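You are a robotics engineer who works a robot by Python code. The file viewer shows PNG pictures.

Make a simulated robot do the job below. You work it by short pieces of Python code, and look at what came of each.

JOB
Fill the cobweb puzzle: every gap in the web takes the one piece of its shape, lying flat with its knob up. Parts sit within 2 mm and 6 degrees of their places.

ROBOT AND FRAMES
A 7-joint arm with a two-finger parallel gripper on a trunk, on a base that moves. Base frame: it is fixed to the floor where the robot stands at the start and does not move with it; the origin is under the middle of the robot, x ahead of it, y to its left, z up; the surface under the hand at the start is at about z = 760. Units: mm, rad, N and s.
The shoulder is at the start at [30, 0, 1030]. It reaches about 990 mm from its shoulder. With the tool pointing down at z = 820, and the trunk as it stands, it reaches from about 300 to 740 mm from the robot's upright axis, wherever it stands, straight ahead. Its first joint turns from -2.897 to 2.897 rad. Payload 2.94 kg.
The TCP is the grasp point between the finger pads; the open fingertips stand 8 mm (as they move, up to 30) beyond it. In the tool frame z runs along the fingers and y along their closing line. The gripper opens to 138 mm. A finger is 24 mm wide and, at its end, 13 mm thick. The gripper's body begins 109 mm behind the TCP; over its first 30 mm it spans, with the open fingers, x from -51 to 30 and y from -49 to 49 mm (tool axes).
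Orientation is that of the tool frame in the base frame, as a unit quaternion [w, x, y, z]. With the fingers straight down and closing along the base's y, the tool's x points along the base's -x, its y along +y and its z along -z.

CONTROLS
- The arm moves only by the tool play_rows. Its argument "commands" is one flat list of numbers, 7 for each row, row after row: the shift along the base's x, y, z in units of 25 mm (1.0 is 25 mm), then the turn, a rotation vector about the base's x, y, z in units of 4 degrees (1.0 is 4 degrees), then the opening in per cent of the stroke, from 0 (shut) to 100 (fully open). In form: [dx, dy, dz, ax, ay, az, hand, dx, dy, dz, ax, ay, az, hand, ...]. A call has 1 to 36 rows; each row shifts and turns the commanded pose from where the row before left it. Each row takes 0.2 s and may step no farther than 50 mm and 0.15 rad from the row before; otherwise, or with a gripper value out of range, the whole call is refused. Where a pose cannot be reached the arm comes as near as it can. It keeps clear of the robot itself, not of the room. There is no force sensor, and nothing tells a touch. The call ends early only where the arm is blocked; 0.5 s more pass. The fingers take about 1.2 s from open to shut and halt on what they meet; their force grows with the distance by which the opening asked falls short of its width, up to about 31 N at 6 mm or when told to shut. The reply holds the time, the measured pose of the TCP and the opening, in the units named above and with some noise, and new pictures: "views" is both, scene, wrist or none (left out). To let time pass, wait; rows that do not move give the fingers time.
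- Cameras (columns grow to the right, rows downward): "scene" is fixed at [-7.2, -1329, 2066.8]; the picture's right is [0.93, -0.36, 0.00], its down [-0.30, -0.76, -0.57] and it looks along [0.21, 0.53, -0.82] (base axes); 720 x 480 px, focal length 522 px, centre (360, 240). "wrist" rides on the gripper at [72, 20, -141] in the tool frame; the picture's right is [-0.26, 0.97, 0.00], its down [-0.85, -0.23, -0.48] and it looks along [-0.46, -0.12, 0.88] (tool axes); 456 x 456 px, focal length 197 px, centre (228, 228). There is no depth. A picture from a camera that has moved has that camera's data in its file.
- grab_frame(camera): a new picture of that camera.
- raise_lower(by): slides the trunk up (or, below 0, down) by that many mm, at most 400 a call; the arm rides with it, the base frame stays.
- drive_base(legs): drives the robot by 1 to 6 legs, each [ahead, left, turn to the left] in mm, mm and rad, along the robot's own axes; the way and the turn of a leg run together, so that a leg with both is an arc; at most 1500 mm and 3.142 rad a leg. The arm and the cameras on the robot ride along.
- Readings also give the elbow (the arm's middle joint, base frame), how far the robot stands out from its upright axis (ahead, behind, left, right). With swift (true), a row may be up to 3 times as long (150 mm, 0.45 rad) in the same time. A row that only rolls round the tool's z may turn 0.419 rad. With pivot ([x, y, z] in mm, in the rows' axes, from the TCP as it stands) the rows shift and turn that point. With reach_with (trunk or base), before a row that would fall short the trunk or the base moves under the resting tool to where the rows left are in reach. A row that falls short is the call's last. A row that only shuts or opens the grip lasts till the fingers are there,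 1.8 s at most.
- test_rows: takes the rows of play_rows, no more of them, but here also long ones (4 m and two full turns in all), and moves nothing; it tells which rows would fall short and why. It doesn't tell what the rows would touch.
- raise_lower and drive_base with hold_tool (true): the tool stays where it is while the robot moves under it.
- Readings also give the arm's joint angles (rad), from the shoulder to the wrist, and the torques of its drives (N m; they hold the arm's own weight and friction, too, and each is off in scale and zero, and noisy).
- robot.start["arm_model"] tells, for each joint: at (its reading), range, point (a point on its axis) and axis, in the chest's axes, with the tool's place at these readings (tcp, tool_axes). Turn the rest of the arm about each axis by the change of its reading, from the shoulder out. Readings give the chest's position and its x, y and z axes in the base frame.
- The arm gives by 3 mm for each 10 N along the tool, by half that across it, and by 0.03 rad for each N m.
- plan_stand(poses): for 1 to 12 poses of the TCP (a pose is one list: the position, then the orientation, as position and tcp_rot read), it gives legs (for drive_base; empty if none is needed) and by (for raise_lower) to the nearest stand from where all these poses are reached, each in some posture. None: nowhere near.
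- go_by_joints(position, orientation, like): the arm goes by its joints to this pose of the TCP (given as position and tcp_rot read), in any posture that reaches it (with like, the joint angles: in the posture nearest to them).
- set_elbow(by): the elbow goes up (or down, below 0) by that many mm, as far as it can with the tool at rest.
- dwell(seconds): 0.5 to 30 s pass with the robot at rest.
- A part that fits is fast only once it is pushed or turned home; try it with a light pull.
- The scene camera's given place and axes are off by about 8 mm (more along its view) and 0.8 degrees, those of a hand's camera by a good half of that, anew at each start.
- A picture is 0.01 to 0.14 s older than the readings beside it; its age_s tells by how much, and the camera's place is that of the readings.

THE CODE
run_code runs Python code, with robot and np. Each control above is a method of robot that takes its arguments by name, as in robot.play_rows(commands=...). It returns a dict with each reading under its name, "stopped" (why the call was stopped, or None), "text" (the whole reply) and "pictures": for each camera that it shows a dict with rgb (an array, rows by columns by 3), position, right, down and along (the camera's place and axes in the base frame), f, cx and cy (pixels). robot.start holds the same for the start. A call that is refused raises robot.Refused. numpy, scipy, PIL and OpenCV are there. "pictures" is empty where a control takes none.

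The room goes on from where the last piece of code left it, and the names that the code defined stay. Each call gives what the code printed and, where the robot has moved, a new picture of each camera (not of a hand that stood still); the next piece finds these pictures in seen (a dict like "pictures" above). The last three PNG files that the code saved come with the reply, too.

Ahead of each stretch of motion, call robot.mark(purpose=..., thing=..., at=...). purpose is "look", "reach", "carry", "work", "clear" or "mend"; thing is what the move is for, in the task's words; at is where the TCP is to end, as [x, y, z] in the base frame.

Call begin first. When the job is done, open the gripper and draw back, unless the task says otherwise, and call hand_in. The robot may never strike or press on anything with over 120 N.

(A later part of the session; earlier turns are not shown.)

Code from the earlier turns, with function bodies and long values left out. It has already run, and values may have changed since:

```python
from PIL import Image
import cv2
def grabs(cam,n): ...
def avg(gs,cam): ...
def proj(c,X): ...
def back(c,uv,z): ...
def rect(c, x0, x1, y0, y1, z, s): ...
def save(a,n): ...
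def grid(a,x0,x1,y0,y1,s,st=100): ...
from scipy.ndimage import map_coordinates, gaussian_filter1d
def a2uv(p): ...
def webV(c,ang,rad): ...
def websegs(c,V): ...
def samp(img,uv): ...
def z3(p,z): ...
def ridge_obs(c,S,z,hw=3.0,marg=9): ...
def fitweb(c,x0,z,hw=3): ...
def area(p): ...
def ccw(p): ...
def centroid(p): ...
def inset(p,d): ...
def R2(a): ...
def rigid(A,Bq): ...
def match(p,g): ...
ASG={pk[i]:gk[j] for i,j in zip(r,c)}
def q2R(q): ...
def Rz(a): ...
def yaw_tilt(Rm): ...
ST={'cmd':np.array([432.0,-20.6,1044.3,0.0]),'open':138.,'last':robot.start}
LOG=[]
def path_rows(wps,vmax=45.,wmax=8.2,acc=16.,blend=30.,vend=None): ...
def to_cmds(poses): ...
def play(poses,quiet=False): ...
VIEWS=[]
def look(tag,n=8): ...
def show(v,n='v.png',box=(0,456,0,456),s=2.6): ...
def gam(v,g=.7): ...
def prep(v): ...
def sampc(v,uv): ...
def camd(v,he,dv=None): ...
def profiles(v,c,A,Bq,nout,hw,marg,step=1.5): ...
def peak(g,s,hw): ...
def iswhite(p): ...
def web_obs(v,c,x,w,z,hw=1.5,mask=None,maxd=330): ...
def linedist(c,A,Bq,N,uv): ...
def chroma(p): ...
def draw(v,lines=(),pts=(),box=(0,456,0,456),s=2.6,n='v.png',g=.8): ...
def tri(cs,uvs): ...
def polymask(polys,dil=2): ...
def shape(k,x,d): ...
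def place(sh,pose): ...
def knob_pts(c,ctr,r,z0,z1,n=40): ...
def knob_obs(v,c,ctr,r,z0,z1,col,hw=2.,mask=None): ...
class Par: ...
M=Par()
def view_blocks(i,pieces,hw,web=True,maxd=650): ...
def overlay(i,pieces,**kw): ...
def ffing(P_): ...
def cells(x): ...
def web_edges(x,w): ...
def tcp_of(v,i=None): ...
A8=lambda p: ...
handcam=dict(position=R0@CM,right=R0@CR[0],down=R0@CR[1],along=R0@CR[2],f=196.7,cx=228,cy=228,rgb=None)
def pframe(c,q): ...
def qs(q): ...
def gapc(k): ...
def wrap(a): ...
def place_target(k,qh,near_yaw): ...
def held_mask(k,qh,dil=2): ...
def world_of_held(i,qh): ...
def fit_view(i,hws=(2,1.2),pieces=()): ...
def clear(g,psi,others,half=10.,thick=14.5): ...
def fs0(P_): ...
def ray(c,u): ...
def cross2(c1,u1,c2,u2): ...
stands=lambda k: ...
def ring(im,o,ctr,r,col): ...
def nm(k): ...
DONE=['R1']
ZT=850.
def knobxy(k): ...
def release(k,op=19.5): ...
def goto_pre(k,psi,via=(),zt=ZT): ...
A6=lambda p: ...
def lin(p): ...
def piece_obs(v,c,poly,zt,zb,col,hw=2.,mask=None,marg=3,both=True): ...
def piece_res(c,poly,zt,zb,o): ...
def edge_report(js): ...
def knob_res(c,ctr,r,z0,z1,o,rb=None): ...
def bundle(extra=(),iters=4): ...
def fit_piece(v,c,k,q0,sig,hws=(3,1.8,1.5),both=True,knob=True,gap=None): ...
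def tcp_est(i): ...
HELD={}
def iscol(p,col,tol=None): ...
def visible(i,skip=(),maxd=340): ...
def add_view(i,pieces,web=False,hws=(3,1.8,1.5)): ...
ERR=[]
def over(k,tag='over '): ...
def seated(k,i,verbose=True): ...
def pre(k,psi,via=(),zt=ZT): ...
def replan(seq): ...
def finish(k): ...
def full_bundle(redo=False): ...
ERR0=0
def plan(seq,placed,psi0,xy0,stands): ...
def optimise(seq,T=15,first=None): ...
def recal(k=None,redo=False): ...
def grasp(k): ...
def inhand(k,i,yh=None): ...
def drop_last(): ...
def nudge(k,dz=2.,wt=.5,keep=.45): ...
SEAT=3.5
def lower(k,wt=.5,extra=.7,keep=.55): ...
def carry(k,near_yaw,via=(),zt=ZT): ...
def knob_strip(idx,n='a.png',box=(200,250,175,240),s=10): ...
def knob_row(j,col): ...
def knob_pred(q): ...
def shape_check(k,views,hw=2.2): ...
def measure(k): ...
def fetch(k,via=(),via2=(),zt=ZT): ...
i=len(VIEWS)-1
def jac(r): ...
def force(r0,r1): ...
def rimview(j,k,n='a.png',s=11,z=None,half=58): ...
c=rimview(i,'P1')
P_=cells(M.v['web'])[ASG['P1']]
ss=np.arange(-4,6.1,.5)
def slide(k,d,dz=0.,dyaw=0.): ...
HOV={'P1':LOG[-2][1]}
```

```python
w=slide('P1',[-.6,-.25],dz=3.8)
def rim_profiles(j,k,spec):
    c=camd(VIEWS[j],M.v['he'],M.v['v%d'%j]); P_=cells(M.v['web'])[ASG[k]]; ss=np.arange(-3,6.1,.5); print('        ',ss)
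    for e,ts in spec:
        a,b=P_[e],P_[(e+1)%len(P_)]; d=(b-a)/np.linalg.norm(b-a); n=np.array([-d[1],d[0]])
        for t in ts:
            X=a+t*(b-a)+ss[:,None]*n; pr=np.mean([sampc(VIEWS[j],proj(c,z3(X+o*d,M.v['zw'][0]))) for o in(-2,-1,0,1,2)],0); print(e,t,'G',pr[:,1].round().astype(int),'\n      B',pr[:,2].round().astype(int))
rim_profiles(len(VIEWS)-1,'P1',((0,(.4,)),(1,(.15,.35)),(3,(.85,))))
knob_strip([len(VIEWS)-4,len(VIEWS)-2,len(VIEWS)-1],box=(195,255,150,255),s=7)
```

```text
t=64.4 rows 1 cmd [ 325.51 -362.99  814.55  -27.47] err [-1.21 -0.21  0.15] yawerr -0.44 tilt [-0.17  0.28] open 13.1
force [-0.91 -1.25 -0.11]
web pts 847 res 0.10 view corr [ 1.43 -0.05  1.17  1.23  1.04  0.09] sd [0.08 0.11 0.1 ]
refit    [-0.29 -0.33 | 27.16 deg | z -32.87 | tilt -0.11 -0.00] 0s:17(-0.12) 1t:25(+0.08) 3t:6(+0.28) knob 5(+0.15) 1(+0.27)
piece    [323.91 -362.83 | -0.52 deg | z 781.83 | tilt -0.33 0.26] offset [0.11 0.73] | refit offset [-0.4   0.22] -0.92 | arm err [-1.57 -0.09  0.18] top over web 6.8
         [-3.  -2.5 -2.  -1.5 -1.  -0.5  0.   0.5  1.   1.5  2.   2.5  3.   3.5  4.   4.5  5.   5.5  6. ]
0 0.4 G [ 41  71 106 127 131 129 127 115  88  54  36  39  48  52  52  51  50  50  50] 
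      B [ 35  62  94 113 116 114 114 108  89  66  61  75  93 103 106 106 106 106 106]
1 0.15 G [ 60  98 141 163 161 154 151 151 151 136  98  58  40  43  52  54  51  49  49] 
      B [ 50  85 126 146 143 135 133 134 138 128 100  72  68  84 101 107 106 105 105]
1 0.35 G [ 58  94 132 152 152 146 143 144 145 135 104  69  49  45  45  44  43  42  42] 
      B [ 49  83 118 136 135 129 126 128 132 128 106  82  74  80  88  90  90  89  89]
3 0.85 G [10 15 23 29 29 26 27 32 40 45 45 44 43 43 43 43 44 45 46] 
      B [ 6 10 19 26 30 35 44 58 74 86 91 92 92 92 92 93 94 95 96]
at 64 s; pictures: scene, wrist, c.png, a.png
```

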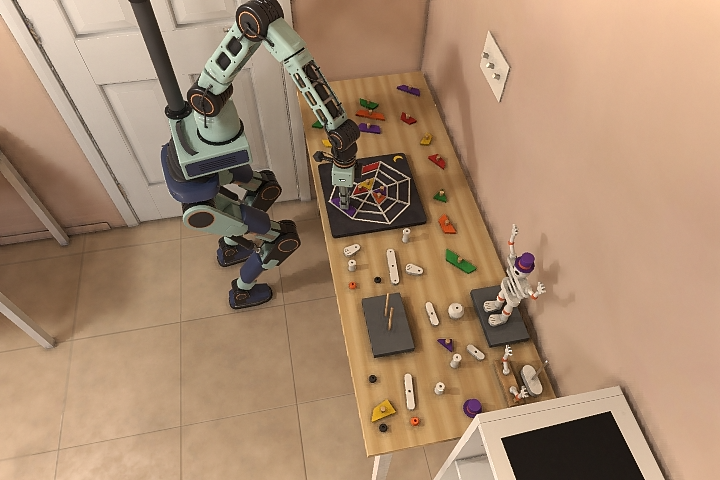

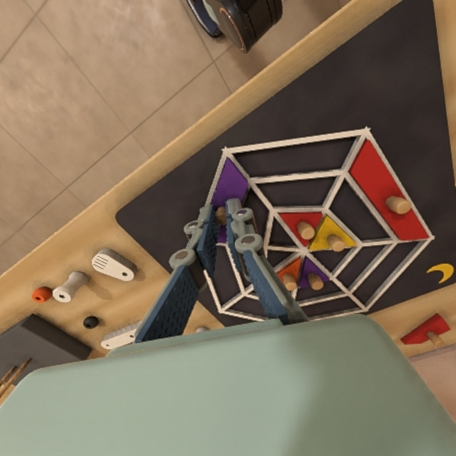

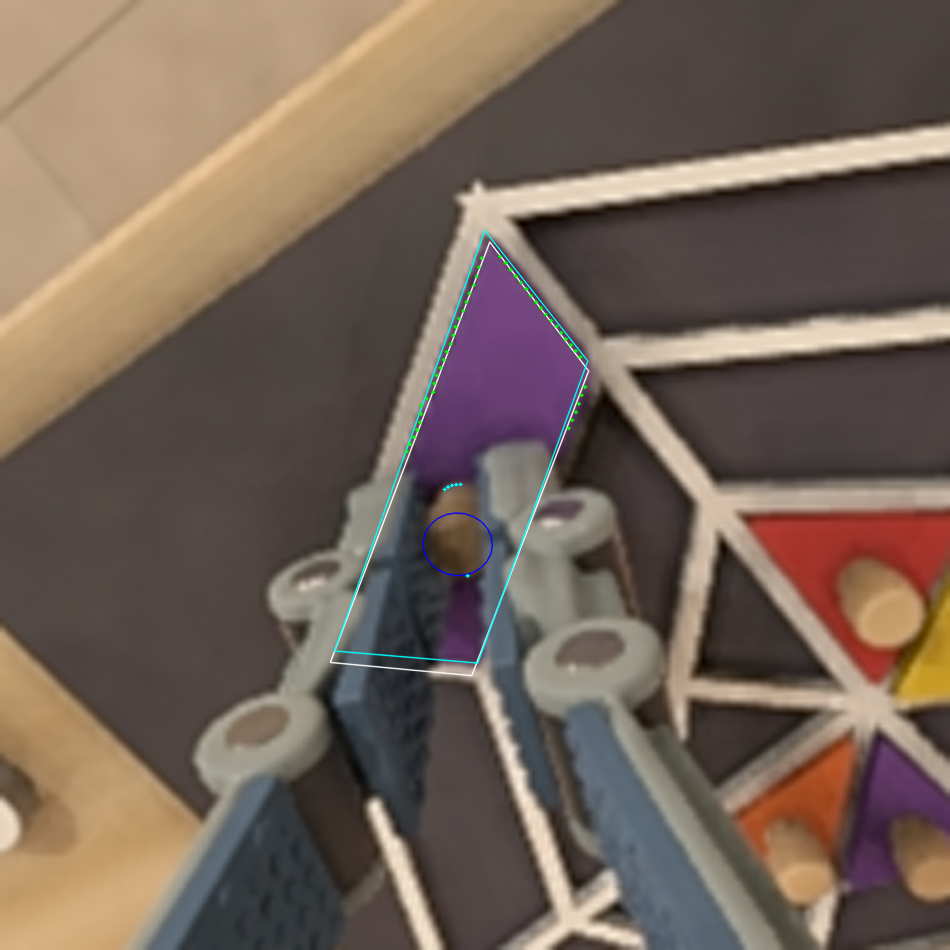

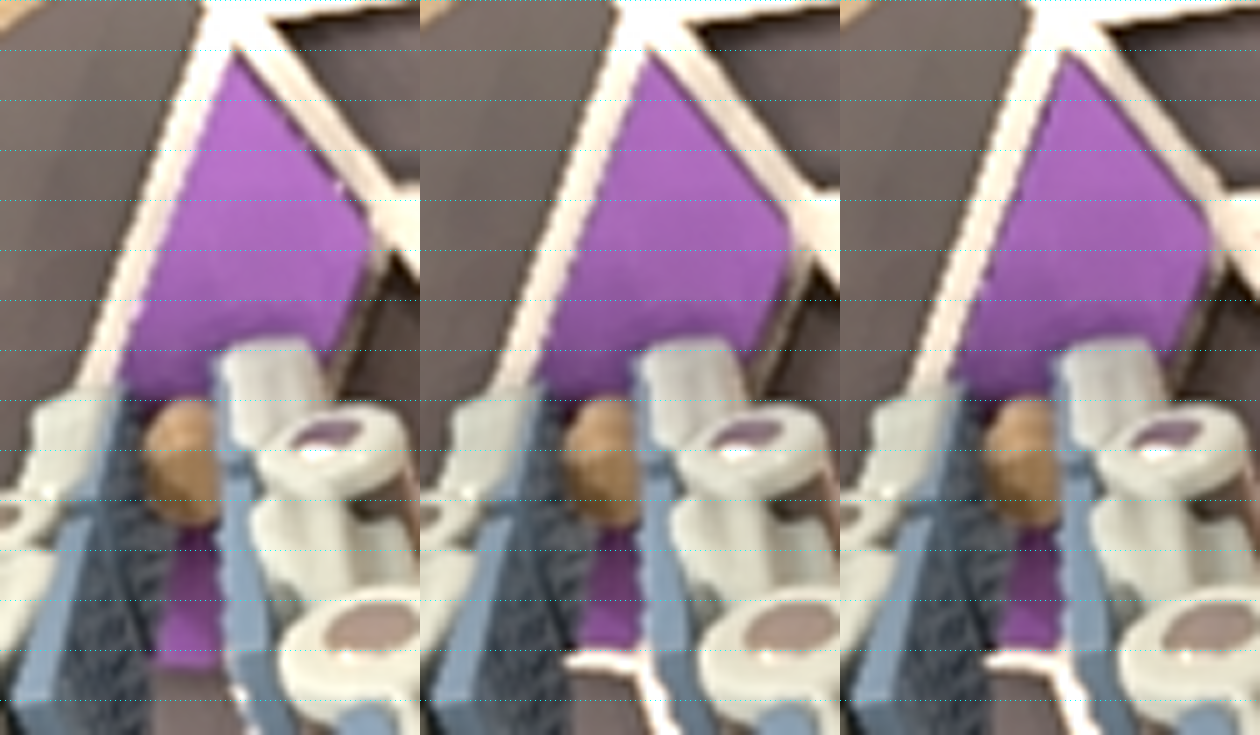

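```python
w=slide('P1',[.65,-1.15],dz=0.)
rim_profiles(len(VIEWS)-1,'P1',((0,(.4,)),(1,(.15,.35)),(3,(.85,))))
```

```text
t=64.7 rows 1 cmd [ 326.16 -364.14  814.55  -27.47] err [-1.76  0.94  0.25] yawerr -0.44 tilt [-0.17  0.28] open 13.1
force [-2.16  0.88  2.06]
web pts 824 res 0.09 view corr [ 1.37  0.27  1.14  0.68  0.97 -0.15] sd [0.08 0.11 0.1 ]
refit    [-0.30 -0.34 | 27.12 deg | z -32.87 | tilt -0.11 -0.01] 0s:17(-0.08) 1t:25(+0.11) 3t:6(+0.27) knob 5(+0.12) 1(+0.26)
piece    [323.81 -362.62 | -0.51 deg | z 781.99 | tilt -0.37 0.31] offset [0.02 0.95] | refit offset [-0.51  0.43] -0.94 | arm err [-2.29  1.29  0.33] top over web 6.9
         [-3.  -2.5 -2.  -1.5 -1.  -0.5  0.   0.5  1.   1.5  2.   2.5  3.   3.5  4.   4.5  5.   5.5  6. ]
0 0.4 G [ 41  68 101 121 126 125 119 101  71  44  36  43  50  51  50  49  49  49  49] 
      B [ 34  59  89 107 112 111 108  97  77  61  65  82  97 102 104 104 104 104 104]
1 0.15 G [ 59  96 138 160 157 149 146 147 149 135  98  58  39  42  50  52  49  48  48] 
      B [ 49  83 124 143 139 131 129 131 135 127  99  71  66  81  98 105 104 103 103]
1 0.35 G [ 58  94 131 150 149 144 141 141 143 133 104  69  49  45  45  43  42  41  41] 
      B [ 49  83 117 134 133 127 124 126 130 126 106  82  74  79  86  89  88  87  87]
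3 0.85 G [ 9 13 18 23 24 24 25 32 39 44 45 43 42 42 42 43 44 45 45] 
      B [ 6  9 15 22 27 33 43 58 74 85 90 90 90 90 90 91 93 94 94]
at 65 s; pictures: scene, wrist, c.png
```

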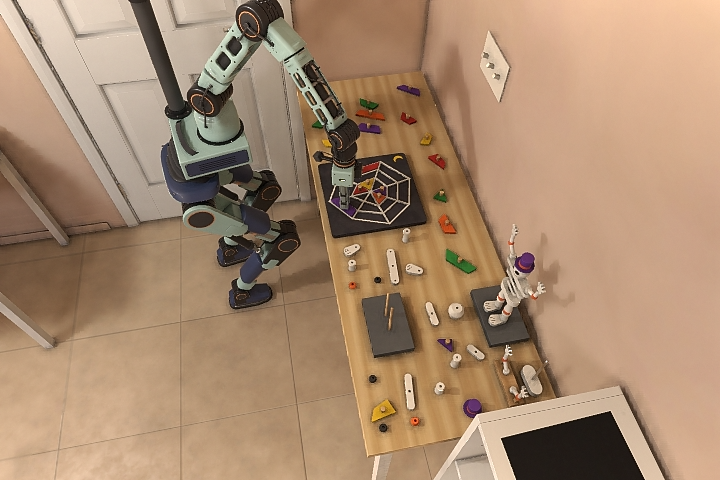

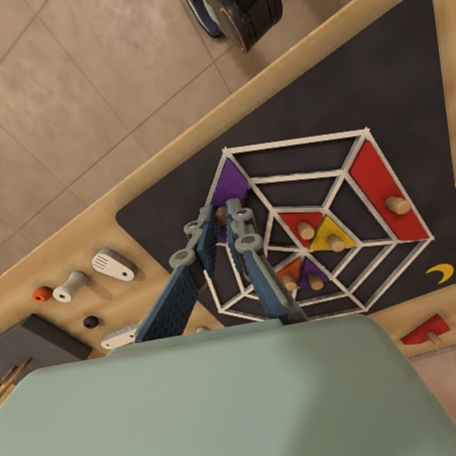

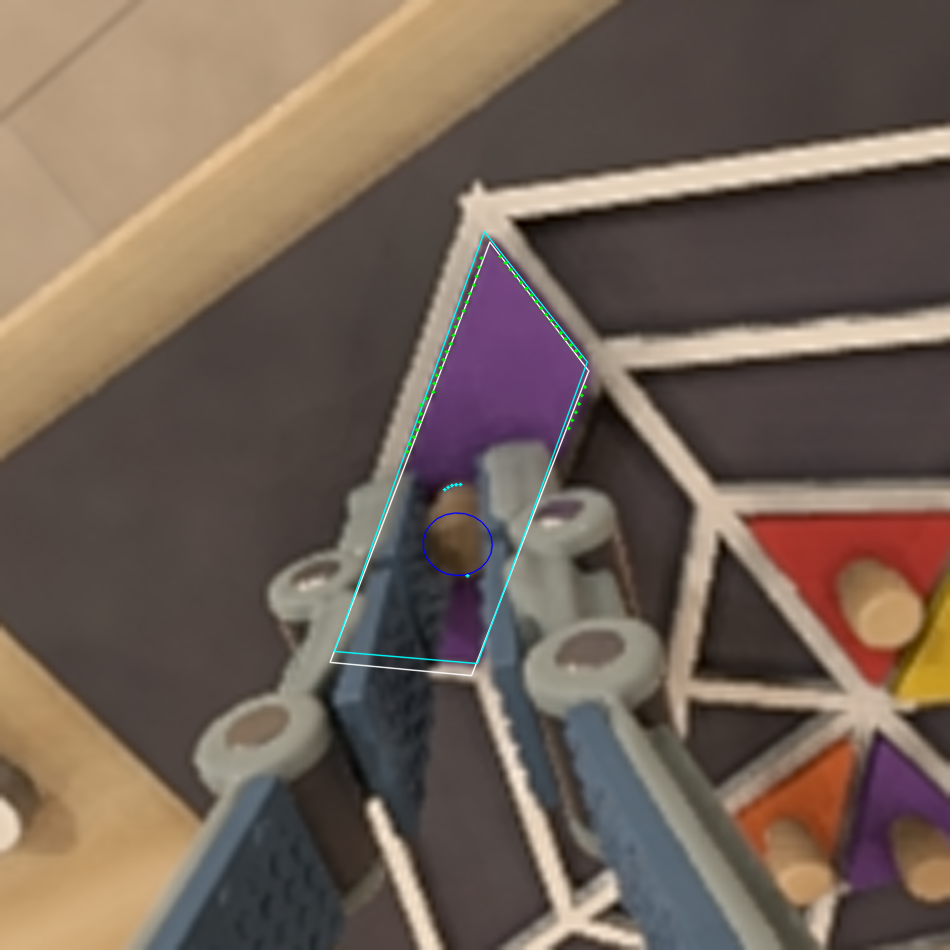

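```python
print([(v['tag'],v['spread'],v['age_s']) for v in VIEWS[-5:]]); print([l[1]['clock'] for l in LOG[-6:]])
r=robot.dwell(seconds=.5); ST['last']=r; print(r['clock'],np.array(r['position'])-ST['cmd'][:3],force(HOV['P1'],r))
w=over('P1','down '); rim_profiles(len(VIEWS)-1,'P1',((0,(.4,)),(1,(.15,.35)),(3,(.85,))))
```

```text
[('over P1', array([0., 0., 0.]), 0.024), ('down P1', array([0., 0., 0.]), 0.02), ('down P1', array([0., 0., 0.]), 0.051), ('down P1', array([0., 0., 0.]), 0.049), ('down P1', array([0., 0., 0.]), 0.047)]
[58.8, 62.5, 63.4, 63.8, 64.4, 64.7]
65.2 [-1.56  1.04  0.25] [-2.57  0.22  1.45]
web pts 862 res 0.10 view corr [ 0.36 -0.3  -0.46 -0.47 -0.29 -0.71] sd [0.08 0.11 0.1 ]
refit    [-0.28 -0.29 | 27.17 deg | z -32.87 | tilt -0.11 -0.01] 0s:17(-0.07) 1t:25(+0.13) 3t:6(+0.27) knob 5(+0.13) 1(+0.31)
piece    [324.28 -363.44 | -0.50 deg | z 781.99 | tilt -0.32 0.38] offset [0.49 0.12] | refit offset [-0.   -0.37] -0.88 | arm err [-1.78  0.44  0.33] top over web 6.9
         [-3.  -2.5 -2.  -1.5 -1.  -0.5  0.   0.5  1.   1.5  2.   2.5  3.   3.5  4.   4.5  5.   5.5  6. ]
0 0.4 G [ 46  83 120 138 137 132 130 129 119  95  63  42  39  47  51  51  51  50  50] 
      B [ 38  72 107 123 120 115 114 115 111  95  73  64  74  91 102 105 106 106 106]
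1 0.15 G [ 60  98 145 169 166 156 152 154 157 144 104  59  37  40  51  54  51  49  49] 
      B [ 50  86 129 152 147 137 134 136 142 135 104  72  64  80 100 108 107 105 105]
1 0.35 G [ 57  93 134 156 154 147 143 143 143 132 100  64  46  45  47  46  44  43  43] 
      B [ 48  81 120 140 137 129 126 127 130 123 100  74  69  79  89  93  92  91  91]
3 0.85 G [10 14 21 26 26 25 26 32 40 45 46 44 43 43 43 43 44 45 46] 
      B [ 6 10 17 24 29 34 44 59 76 88 93 93 93 93 93 94 95 96 97]
at 65 s; pictures: scene, wrist, c.png
```

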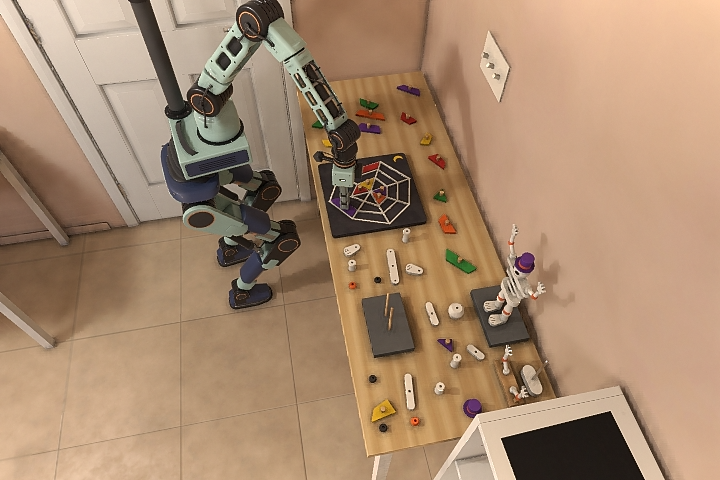

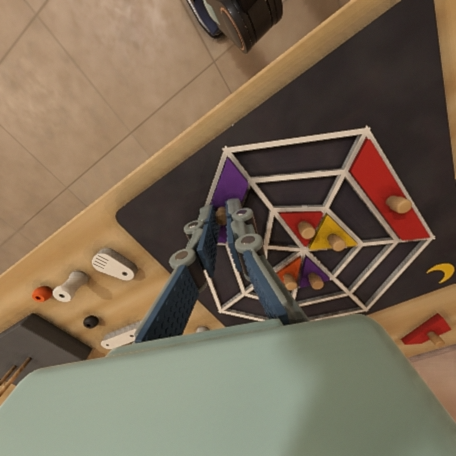

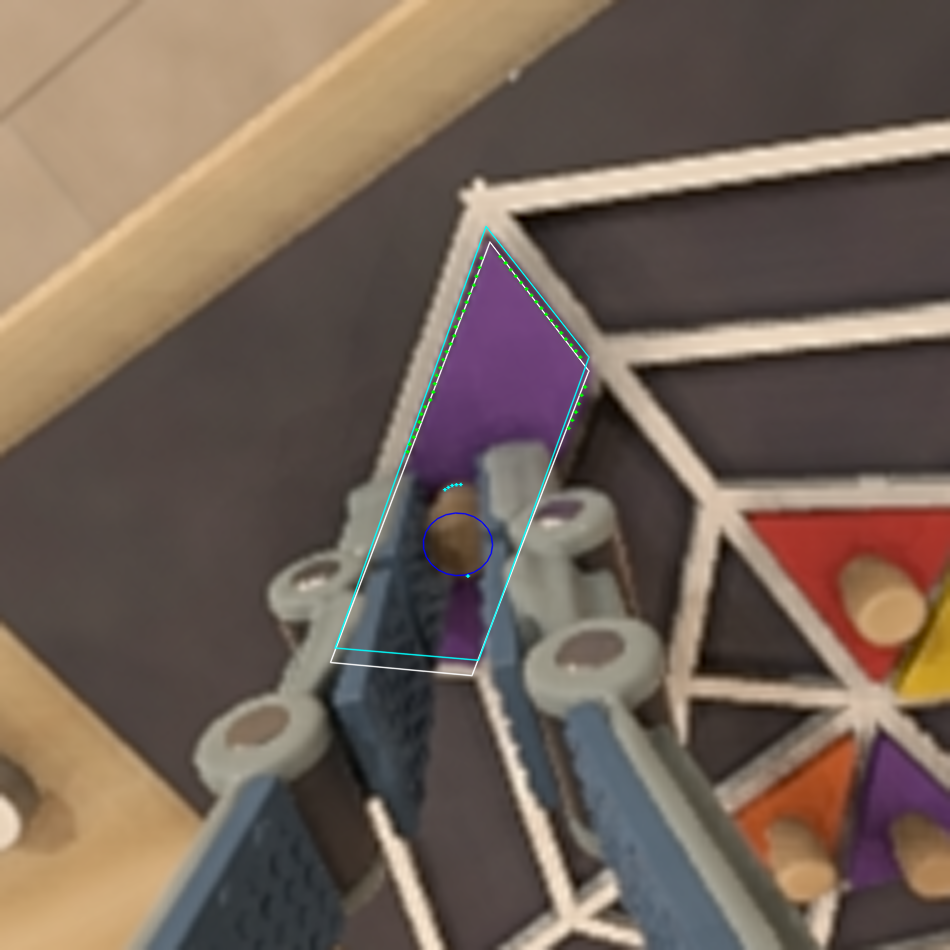

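```python
c0=ST['cmd'].copy(); tg=c0+[.2,-.55,0,0]; robot.mark(purpose='mend',thing=nm('P1'),at=[float(tg[0]),float(tg[1]),810.9])
r=play([np.r_[tg,0],np.r_[tg+[0,0,-.5,0],0],np.r_[tg+[0,0,-2,0],0],np.r_[tg+[0,0,-4,0],0],np.r_[tg+[0,0,-4,0],0]]); print(force(HOV['P1'],r))
w=over('P1','down '); rim_profiles(len(VIEWS)-1,'P1',((0,(.4,)),(1,(.15,.35)),(3,(.85,))))
knob_strip([HELD['P1']['i']+1,len(VIEWS)-2,len(VIEWS)-1],box=(195,255,150,255),s=7)
```

```text
t=66.4 rows 5 cmd [ 326.36 -364.69  810.55  -27.47] err [-2.56  2.29  1.65] yawerr -0.30 tilt [-0.42  0.22] open 13.1
[-2.13 -1.2   2.55]
web pts 841 res 0.09 view corr [ 0.54  0.31  0.06 -0.6   2.07 -0.26] sd [0.08 0.1  0.1 ]
refit    [-0.08 -0.05 | 27.46 deg | z -32.90 | tilt -0.12 0.02] 0s:17(-0.17) 1t:25(-0.04) 2t:1(-0.72) 3t:6(-0.02) knob 5(+0.19) 1(+0.06)
piece    [324.30 -363.85 | -0.45 deg | z 779.43 | tilt -0.48 0.19] offset [ 0.51 -0.29] | refit offset [ 0.31 -0.66] -0.54 | arm err [-2.07  0.67  1.77] top over web 4.4
         [-3.  -2.5 -2.  -1.5 -1.  -0.5  0.   0.5  1.   1.5  2.   2.5  3.   3.5  4.   4.5  5.   5.5  6. ]
0 0.4 G [ 44  80 124 149 151 143 137 138 140 133 106  67  42  42  49  51  50  49  49] 
      B [ 36  69 109 133 133 124 119 120 125 124 105  78  67  79  95 102 103 104 104]
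1 0.15 G [ 58  96 144 171 170 162 158 157 154 137  96  57  42  47  53  52  50  49  49] 
      B [ 48  83 128 153 150 142 139 139 140 129  99  73  72  90 103 106 105 104 104]
1 0.35 G [ 55  92 135 159 160 153 151 151 147 127  90  54  39  42  47  46  44  43  43] 
      B [ 47  80 121 144 143 136 133 135 134 120  92  68  65  78  90  93  92  92  91]
3 0.85 G [15 29 46 56 53 45 37 33 32 37 43 45 44 43 42 42 43 44 45] 
      B [10 23 39 49 48 42 40 44 53 67 81 89 92 92 92 92 93 94 95]
at 66 s; pictures: scene, wrist, c.png, a.png
```

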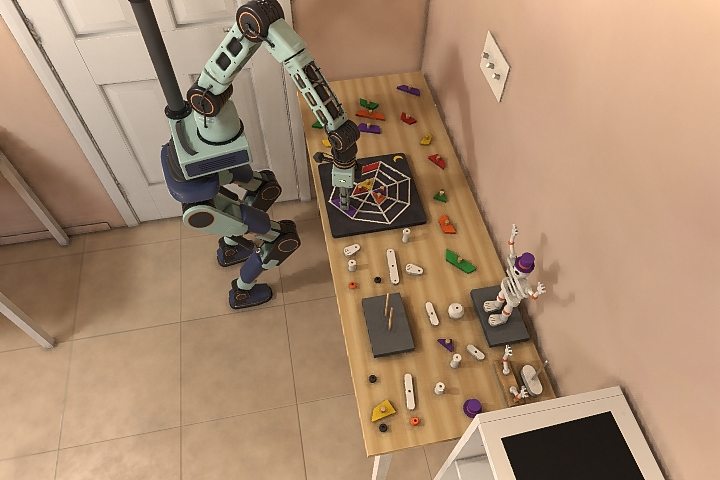

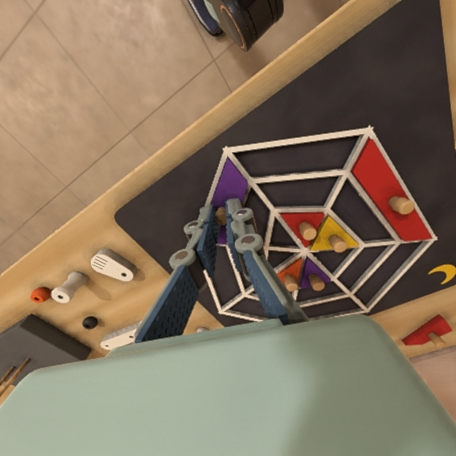

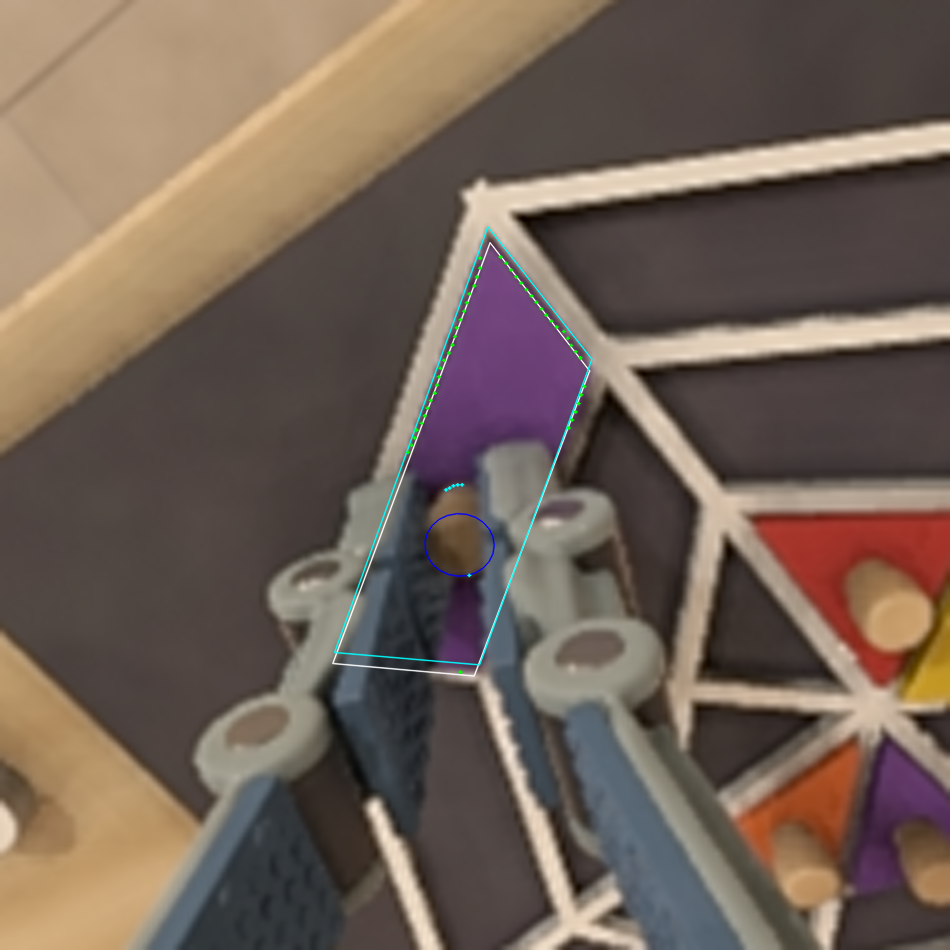

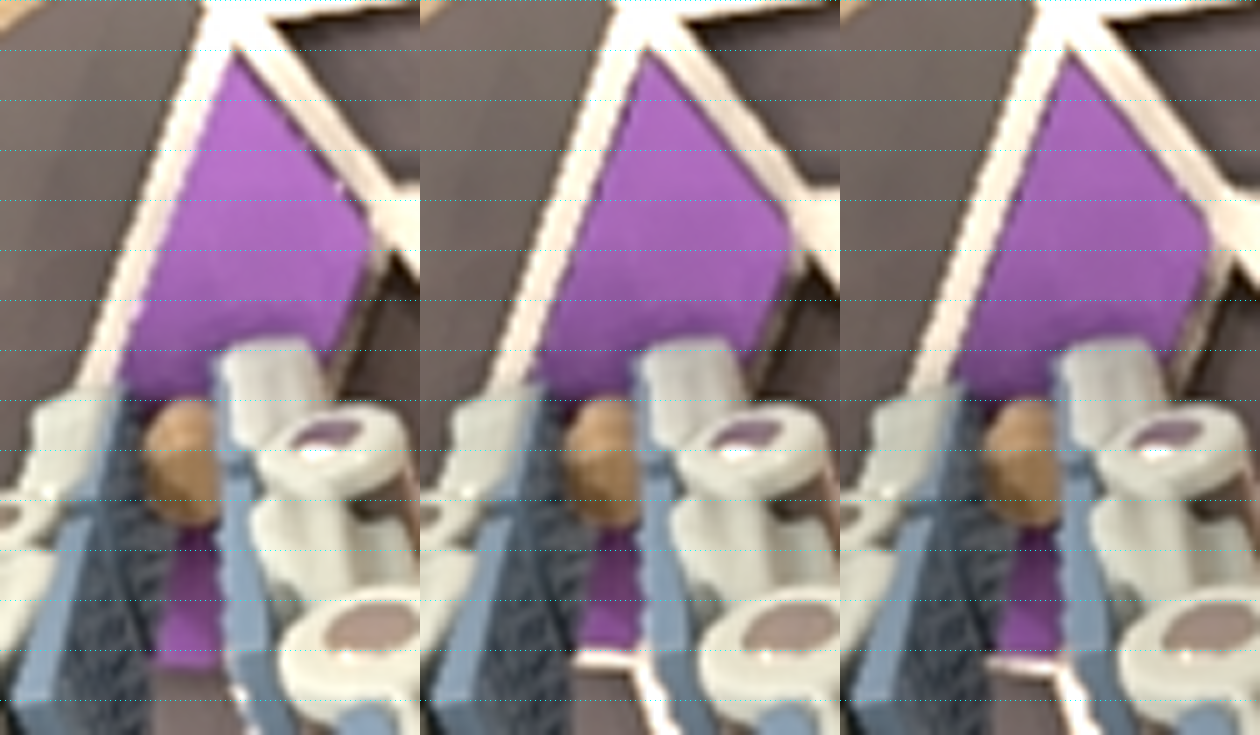

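```python
def margin(k,w):
    sh=place(shape(k,M.v['web'],M.v['d'][0]),w[:3]); g=inset(cells(M.v['web'])[ASG[k]],M.v['w'][0]); e=np.roll(g,-1,0)-g; e/=np.linalg.norm(e,axis=1)[:,None]; n=np.stack([-e[:,1],e[:,0]],1)
    return min(((sh-g[j])@n[j]).min() for j in range(len(g)))
def est(k,wt): H=HELD[k]; return H['w']*(1-wt)+H['w2']*wt
def nudge(k,wt=.5,keep=.3,top=9.9):
    w=est(k,wt); c0=ST['cmd'].copy(); g=gapc(k); back_=keep*(ERR[-1][2][:2]-np.array([-.6,-.2]))
    dz=max(w[3]-(M.v['zw'][0]+top),0); tg=c0+np.r_[g-w[:2]+back_,-dz,-np.degrees(w[2])]
    robot.mark(purpose='carry',thing=nm(k),at=[float(tg[0]),float(tg[1]),float(M.v['zw'][0]+SEAT-HELD[k]['q'][3])])
    play([np.r_[tg[:2],c0[2]-dz*f,tg[3],0] for f in(.45,.75,.92,1)],quiet=True); print('nudge',tg-c0); over(k); print('margin %.2f'%margin(k,est(k,wt)))
def lower(k,wt=.5,gain=.8):
    w=est(k,wt); c0=ST['cmd'].copy(); g=gapc(k); HOV[k]=ST['last']
    tg=c0+np.r_[gain*(g-w[:2]),0,-gain*np.degrees(w[2])]; tg[2]=c0[2]+ERR[-1][2][2]-(w[3]-(M.v['zw'][0]+SEAT))-.8
    robot.mark(purpose='carry',thing=nm(k),at=[float(x) for x in tg[:3]])
    gap=max(w[3]-M.v['zw'][0]-8.7,0.5)
    r=play([np.r_[tg[:2],c0[2]-.25*gap,tg[3],0],np.r_[tg[:2],c0[2]-.75*gap,tg[3],0],np.r_[tg[:2],c0[2]-gap-2,tg[3],0],np.r_[tg,0]],quiet=True)
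    F=force(HOV[k],r); print('step',tg-c0,'force',F); w=over(k,'down ')
    ok=w[3]-M.v['zw'][0]<4.8; print('SEATED' if ok else 'NOT SEATED'); return ok
def put(k,wt=None):
    if wt is None: wt=.25 if ASG[k][1]==0 else .55
    m=margin(k,est(k,wt)); print('margin %.2f'%m)
    if m<.35: nudge(k,wt)
    if margin(k,est(k,wt))<-.05: nudge(k,wt,keep=0.,top=9.6)
    assert margin(k,est(k,wt))>-.15
    return lower(k,wt)
def carry(k,near_yaw,via=(),zt=ZT):
    q=HELD[k]['q']; xy,yaw=place_target(k,q,near_yaw); c0=ST['cmd'].copy()
    em=np.mean([e[2][:2] for e in ERR[ERR0:] if e[0][:4]=='over'] or [np.zeros(2)],0); xy=xy-em; yaw+=.15
    zh=M.v['zw'][0]+12.-q[3]; zs=M.v['zw'][0]+SEAT-q[3]
    print('clearance %.1f'%clear(ASG[k],yaw,[ASG[d] for d in DONE],half=9.75))
    robot.mark(purpose='carry',thing=nm(k),at=[float(xy[0]),float(xy[1]),float(zs)])
    wp=[(c0[0],c0[1],zt+4,c0[3],0)] if c0[2]<zt-10 else []
    play(path_rows(wp+list(via)+[(*xy,ZT+2,yaw,0),(*xy,zh,yaw,0)],vend=6))
    return over(k)
finish('P1'); fetch('O1')
```

```text
t=70.9 rows 17 cmd [404.5  211.44 846.   -28.  ] err [-2.1   2.66  1.6 ] yawerr -0.13 tilt [ 0.33 -0.08] open 27.2
moved by [ 0.  0. -0.] view [-0.03 -0.34  0.2  -2.88  0.15  0.48] ['G1', 'O1']
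O1 planned (6, 0) turn 116.3 edge pts [110 143 163] best [(0.19, (6, 0), 116.4), (2.4, (5, 0), 31.0), (6.81, (2, 0), 175.6)]
t=72.8 rows 5 cmd [404.89 210.86 799.93 -28.  ] err [0.11 1.34 1.27] yawerr -0.13 tilt [0.25 0.06] open 12.8
expected [0.38 -0.73 | -88.08 deg | z -32.94 | tilt -0.12 -0.03] ['G1']
in hand  [0.56 0.15 | -88.08 deg | z -32.94 | tilt -0.11 -0.03] sd [0.25 0.22] 0.45 0s:2(-0.32) 1s:2(-0.41)
clearance 6.7
t=77.5 rows 21 cmd [ 392.27 -340.26  820.01   88.23] err [-2.97  0.56  0.29] yawerr -0.17 tilt [0.08 0.08] open 12.8
web pts 1173 res 0.09 view corr [-0.47  0.39 -0.16 -1.57 -1.27 -0.49] sd [0.09 0.11 0.05]
refit    [1.02 0.34 | -88.24 deg | z -32.93 | tilt -0.12 -0.02] 1s:2(-0.39)
piece    [391.08 -338.33 | -0.30 deg | z 787.87 | tilt 0.07 -0.11] offset [0.03 1.68] | refit offset [-0.15  2.15] -0.47 | arm err [-1.07  1.34  0.79] top over web 12.8
knob foot [ 1.98 -0.59] joints [0.855, 0.572, 0.129, 1.784, -0.098, 0.794, -2.213]
P1 off [-0.31  0.48] turn -0.1 dz -0.2 (0.3) tilt [0.1  0.51] 0t:13(+0.01) 1t:60(+0.03) 2s:21(-0.15) 3t:43(+0.03) knob 16(+0.34) 21(-0.12)
at 77 s; pictures: scene, wrist, p.png, a.png, b.png
```

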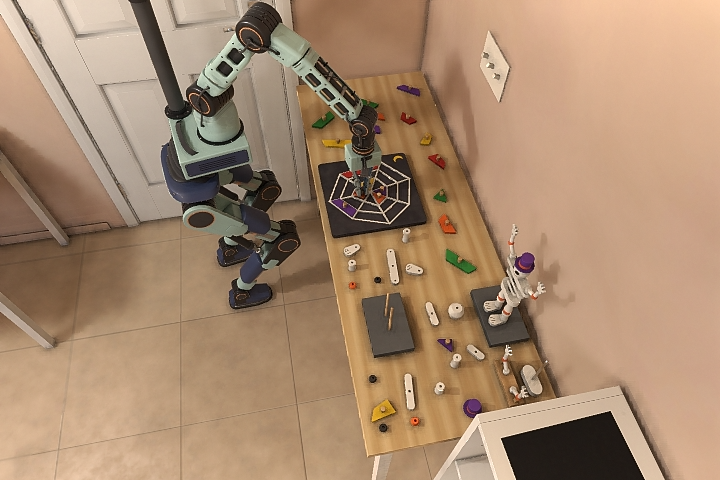

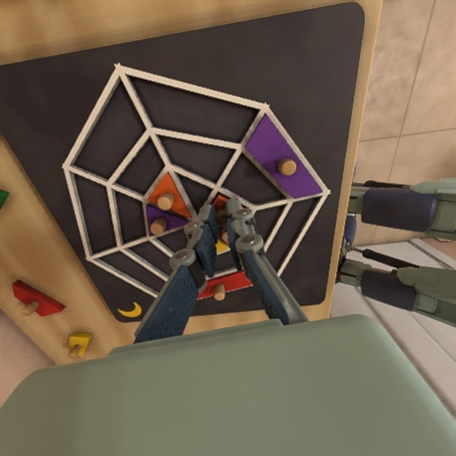

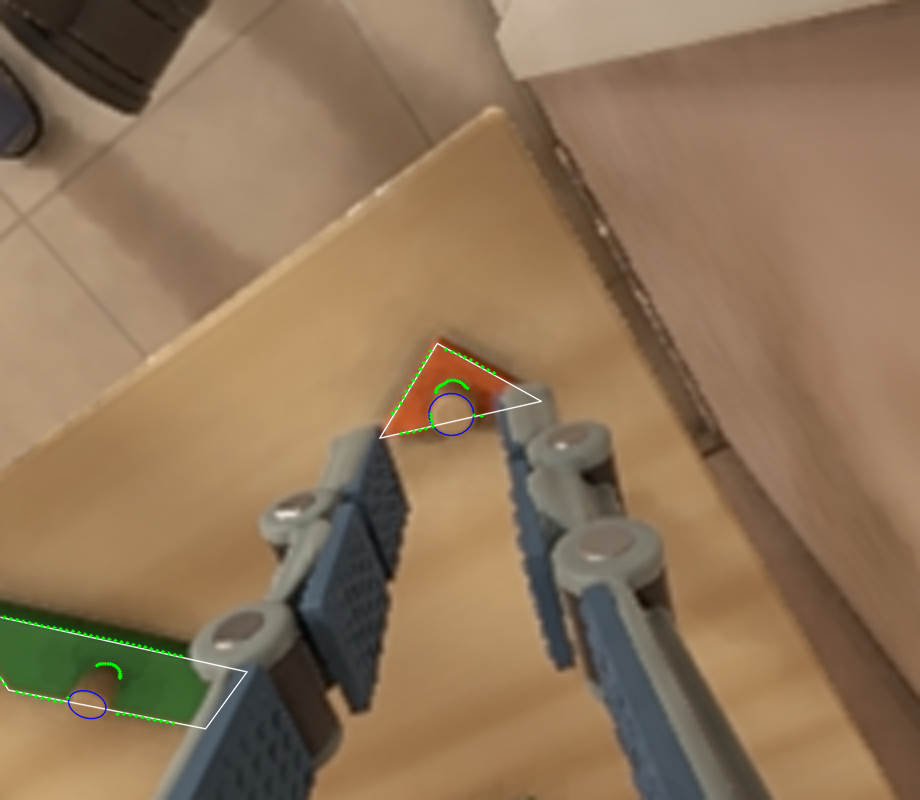

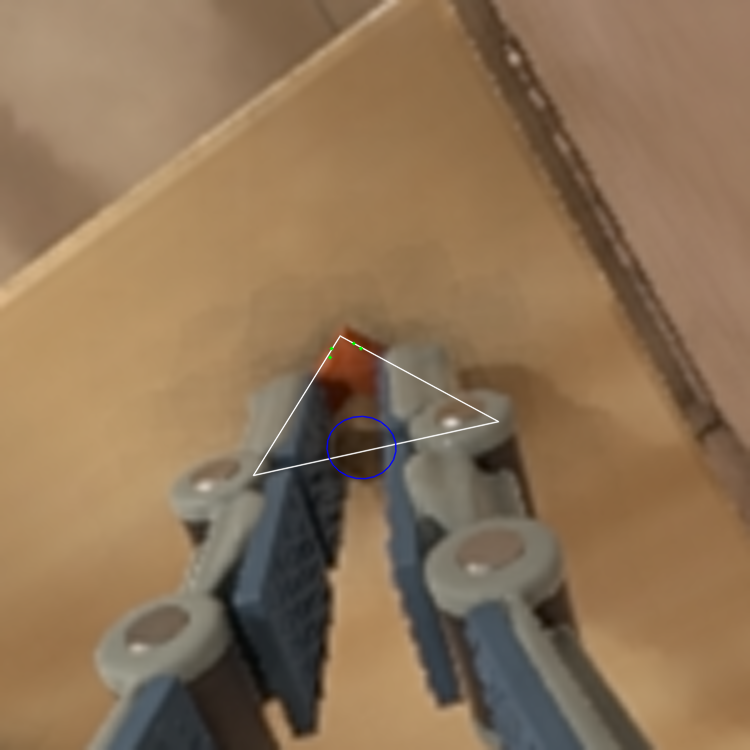

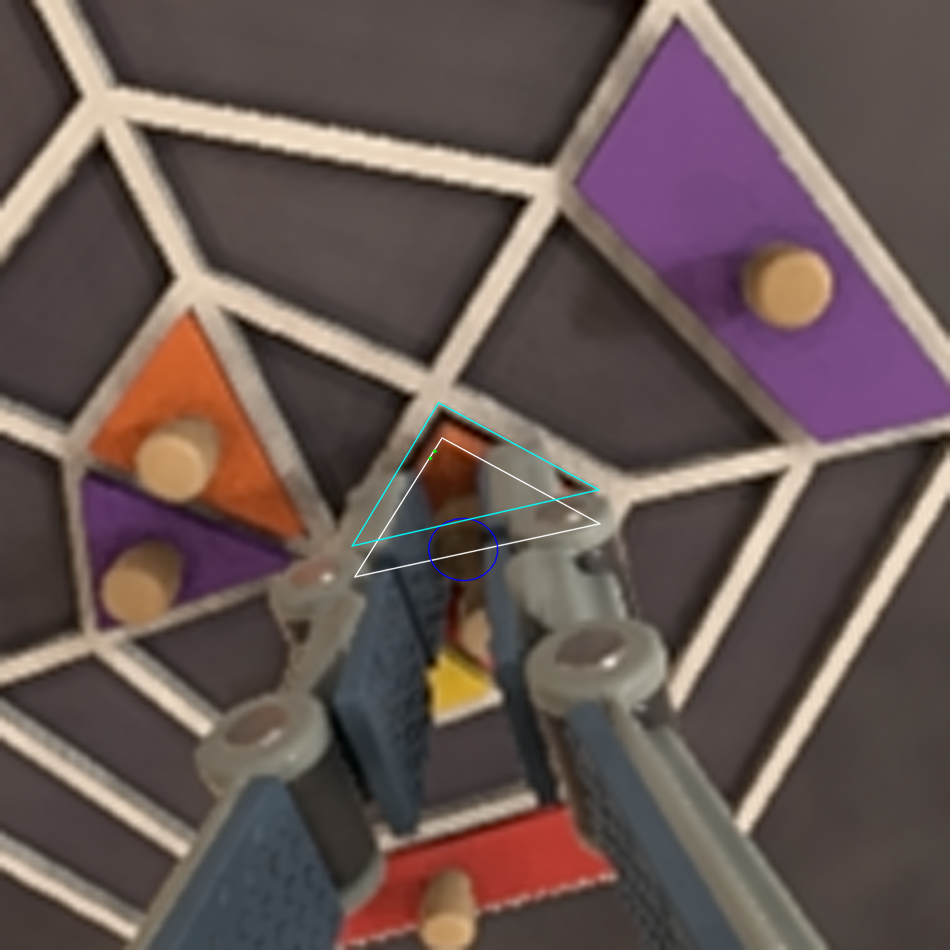

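```python
js=[HELD['R2']['i'],HELD['O3']['i'],HELD['O1']['i'],len(VIEWS)-1]
knob_strip(js,box=(205,240,188,235),s=11)
def far_pred(q):
    cp=pframe(camd(handcam,M.v['he']),q); a=np.linspace(0,2*np.pi,720); uv=proj(cp,z3(6*np.stack([np.cos(a),np.sin(a)],1),16))
    m=np.abs(uv[:,0]-222.5)<1; return uv[m,1][uv[m,1]>uv[:,1].mean()].mean()
def far_row(j):
    rows=np.arange(220,231,.1); p=np.mean([sampc(VIEWS[j],np.stack([np.full_like(rows,u),rows],1)) for u in(222,222.5,223)],0); g=np.linalg.norm(gaussian_filter1d(p,3,axis=0,order=1),axis=1); return rows[np.argmax(g[5:-5])+5]
for k in('R1','P2','Y2','O3','R2','P1','O1'):
    H=HELD[k]; print(k,qs(H['q']),'far',far_row(H['i']).round(2),(far_row(H['i'])-far_pred(H['q'])).round(2),'foot pred',knob_pred(H['q']).round(2))
for j in js:
    a=VIEWS[j]['rgb'][203:212,220:223].mean(1); print(VIEWS[j]['tag'],(a[:,1]/a[:,0]).round(2),a[:,1].round(),a[:,0].round())
```

```text
R1 [-1.28 0.09 | -2.08 deg | z -33.40 | tilt 0.13 -0.33] far 223.8 0.44 foot pred 204.97
P2 [-0.64 -0.14 | -32.33 deg | z -33.37 | tilt 0.21 0.12] far 225.1 0.98 foot pred 205.64
Y2 [0.84 0.33 | -43.62 deg | z -33.20 | tilt -0.09 -0.21] far 228.9 3.48 foot pred 207.08
O3 [-0.15 0.13 | 107.16 deg | z -32.72 | tilt -0.03 0.04] far 224.9 0.06 foot pred 206.32
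R2 [-0.42 0.16 | -51.62 deg | z -32.85 | tilt -0.05 0.26] far 224.4 -0.15 foot pred 206.01
P1 [-0.08 0.37 | 27.56 deg | z -32.89 | tilt -0.13 -0.04] far 225.0 0.26 foot pred 206.29
O1 [0.56 0.15 | -88.08 deg | z -32.94 | tilt -0.11 -0.03] far 226.3 0.93 foot pred 206.92
held R2 [0.13 0.15 0.11 0.22 0.46 0.53 0.54 0.53 0.54] [ 5.  5.  3.  6. 18. 26. 29. 29. 30.] [34. 31. 27. 27. 39. 49. 53. 54. 55.]
held O3 [0.33 0.35 0.32 0.38 0.55 0.64 0.67 0.66 0.66] [27. 27. 21. 25. 41. 58. 67. 65. 64.] [82. 78. 67. 64. 76. 90. 99. 99. 97.]
held O1 [0.39 0.39 0.39 0.39 0.39 0.44 0.57 0.65 0.67] [41. 38. 34. 30. 28. 28. 38. 45. 49.] [104.  97.  87.  78.  70.  64.  67.  69.  73.]
over O1 [0.37 0.36 0.35 0.32 0.34 0.38 0.52 0.63 0.65] [26. 24. 20. 17. 17. 17. 25. 36. 41.] [72. 66. 59. 52. 50. 46. 49. 57. 62.]
at 77 s; pictures: a.png
```

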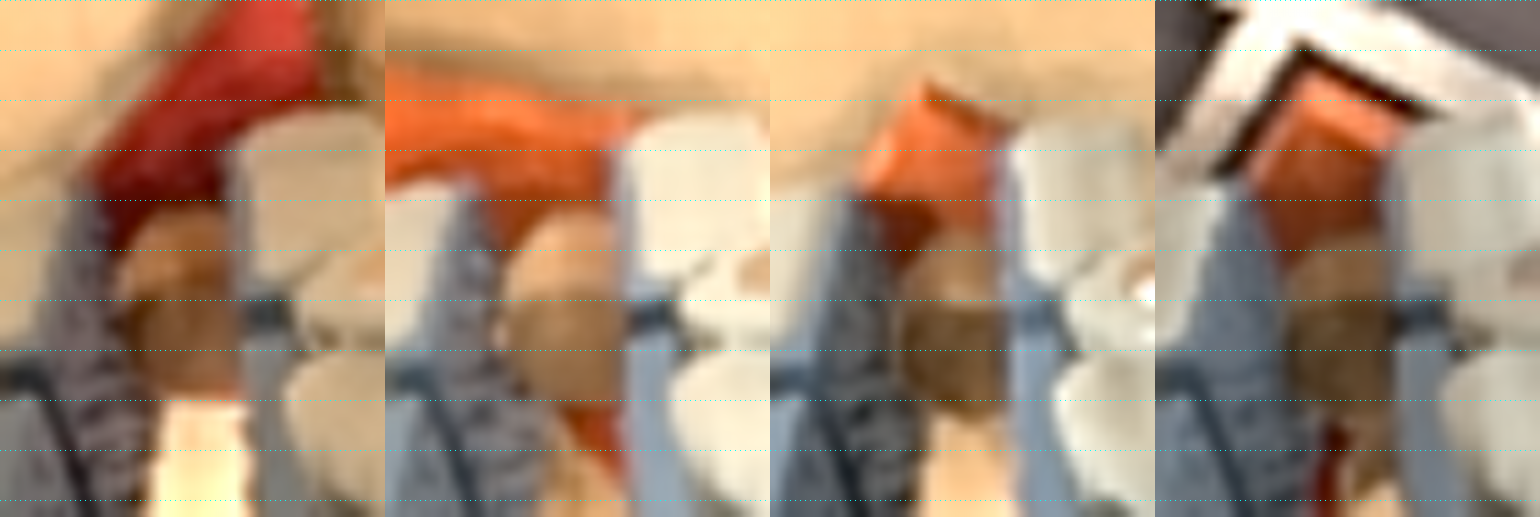

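```python
def knob_row(j,col=None,r0=206.8):
    v=VIEWS[j]; rows=np.arange(r0-4.5,r0+6,.1); out=[]
    for u in(220.7,221.5,222.3):
        ch=chroma(sampc(v,np.stack([np.full_like(rows,u),rows],1)))
        ch=np.clip(sampc(v,np.stack([np.full_like(rows,u),rows],1)),0,None)+2; ch/=ch.sum(1,keepdims=True)
        a=ch[:12].mean(0); b=ch[-15:].mean(0); t=(ch-a)@(b-a)/((b-a)@(b-a)); out.append(rows[0]+.1*np.clip(1-np.clip((t-.25)*2,0,1),0,1).sum())
    return np.mean(out)
for k,H in HELD.items():
    js=[j for j,v in enumerate(VIEWS) if v['tag'] in('held '+k,'over '+k,'down '+k)]
    print(k,np.array([knob_row(j) for j in js])-knob_pred(H['q']))
```

```text
P2 [1.51 1.17 1.32]
Y2 [1.18 1.48 1.27]
O3 [0.78 1.26 1.19 0.95]
R1 [0.8  0.7  0.76]
R2 [0.92 0.61 0.64]
P1 [0.41 0.68 0.4  0.37 0.38 0.39 0.4  0.66]
O1 [2.05 2.45]
at 77 s; pictures: none, as the robot has not moved
```

```python
_inhand=inhand
def inhand(k,i,yh=None):
    q=_inhand(k,i,yh); res=knob_row(i)-knob_pred(q)-.8; q[0]+=res*(.6 if ASG[k][1]==0 else .25); print('knob foot says %+.2f, far edge %+.2f -> x %.2f'%(res,far_row(i)-far_pred(q)-.15,q[0])); return q
HELD['O1']['q'][0]=1.65; drop_last(); over('O1'); put('O1',wt=.1)
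```

```text
web pts 1156 res 0.09 view corr [-0.47  0.38 -0.16 -1.51 -1.29 -0.5 ] sd [0.09 0.11 0.05]
refit    [1.71 0.17 | -88.10 deg | z -32.94 | tilt -0.12 -0.03] 1s:1(-0.09)
piece    [391.12 -337.24 | -0.30 deg | z 787.87 | tilt 0.08 -0.11] offset [0.07 2.77] | refit offset [0.04 2.84] -0.33 | arm err [-1.07  1.34  0.79] top over web 12.8
margin -2.26
nudge [-0.21 -2.32 -2.9   0.31]
web pts 1154 res 0.08 view corr [-0.65 -0.91  0.44 -0.32  1.31 -0.31] sd [0.09 0.11 0.05]
refit    [1.73 -0.00 | -87.96 deg | z -32.93 | tilt -0.11 -0.02] 1s:1(+0.67) knob 1(+0.38)
piece    [391.25 -339.87 | 0.18 deg | z 785.46 | tilt 0.07 -0.12] offset [0.2  0.14] | refit offset [0.35 0.21] 0.30 | arm err [-0.72  1.03  1.29] top over web 10.4
margin 0.40
step [-0.17 -0.12 -6.39 -0.16] force [ 0.57 -0.35 -0.68]
web pts 1183 res 0.09 view corr [-0.96  0.23 -1.34 -0.03 -0.21 -1.57] sd [0.08 0.1  0.04]
refit    [1.74 0.21 | -88.14 deg | z -32.93 | tilt -0.11 -0.02] 0s:2(+0.17) 1s:1(+0.06) knob 1(-0.05) 1(+0.30)
piece    [391.37 -339.95 | -0.32 deg | z 779.20 | tilt 0.09 -0.09] offset [0.32 0.07] | refit offset [0.27 0.16] -0.38 | arm err [-0.42  1.06  1.42] top over web 4.1
SEATED
at 80 s; pictures: scene, wrist, b.png, c.png
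```

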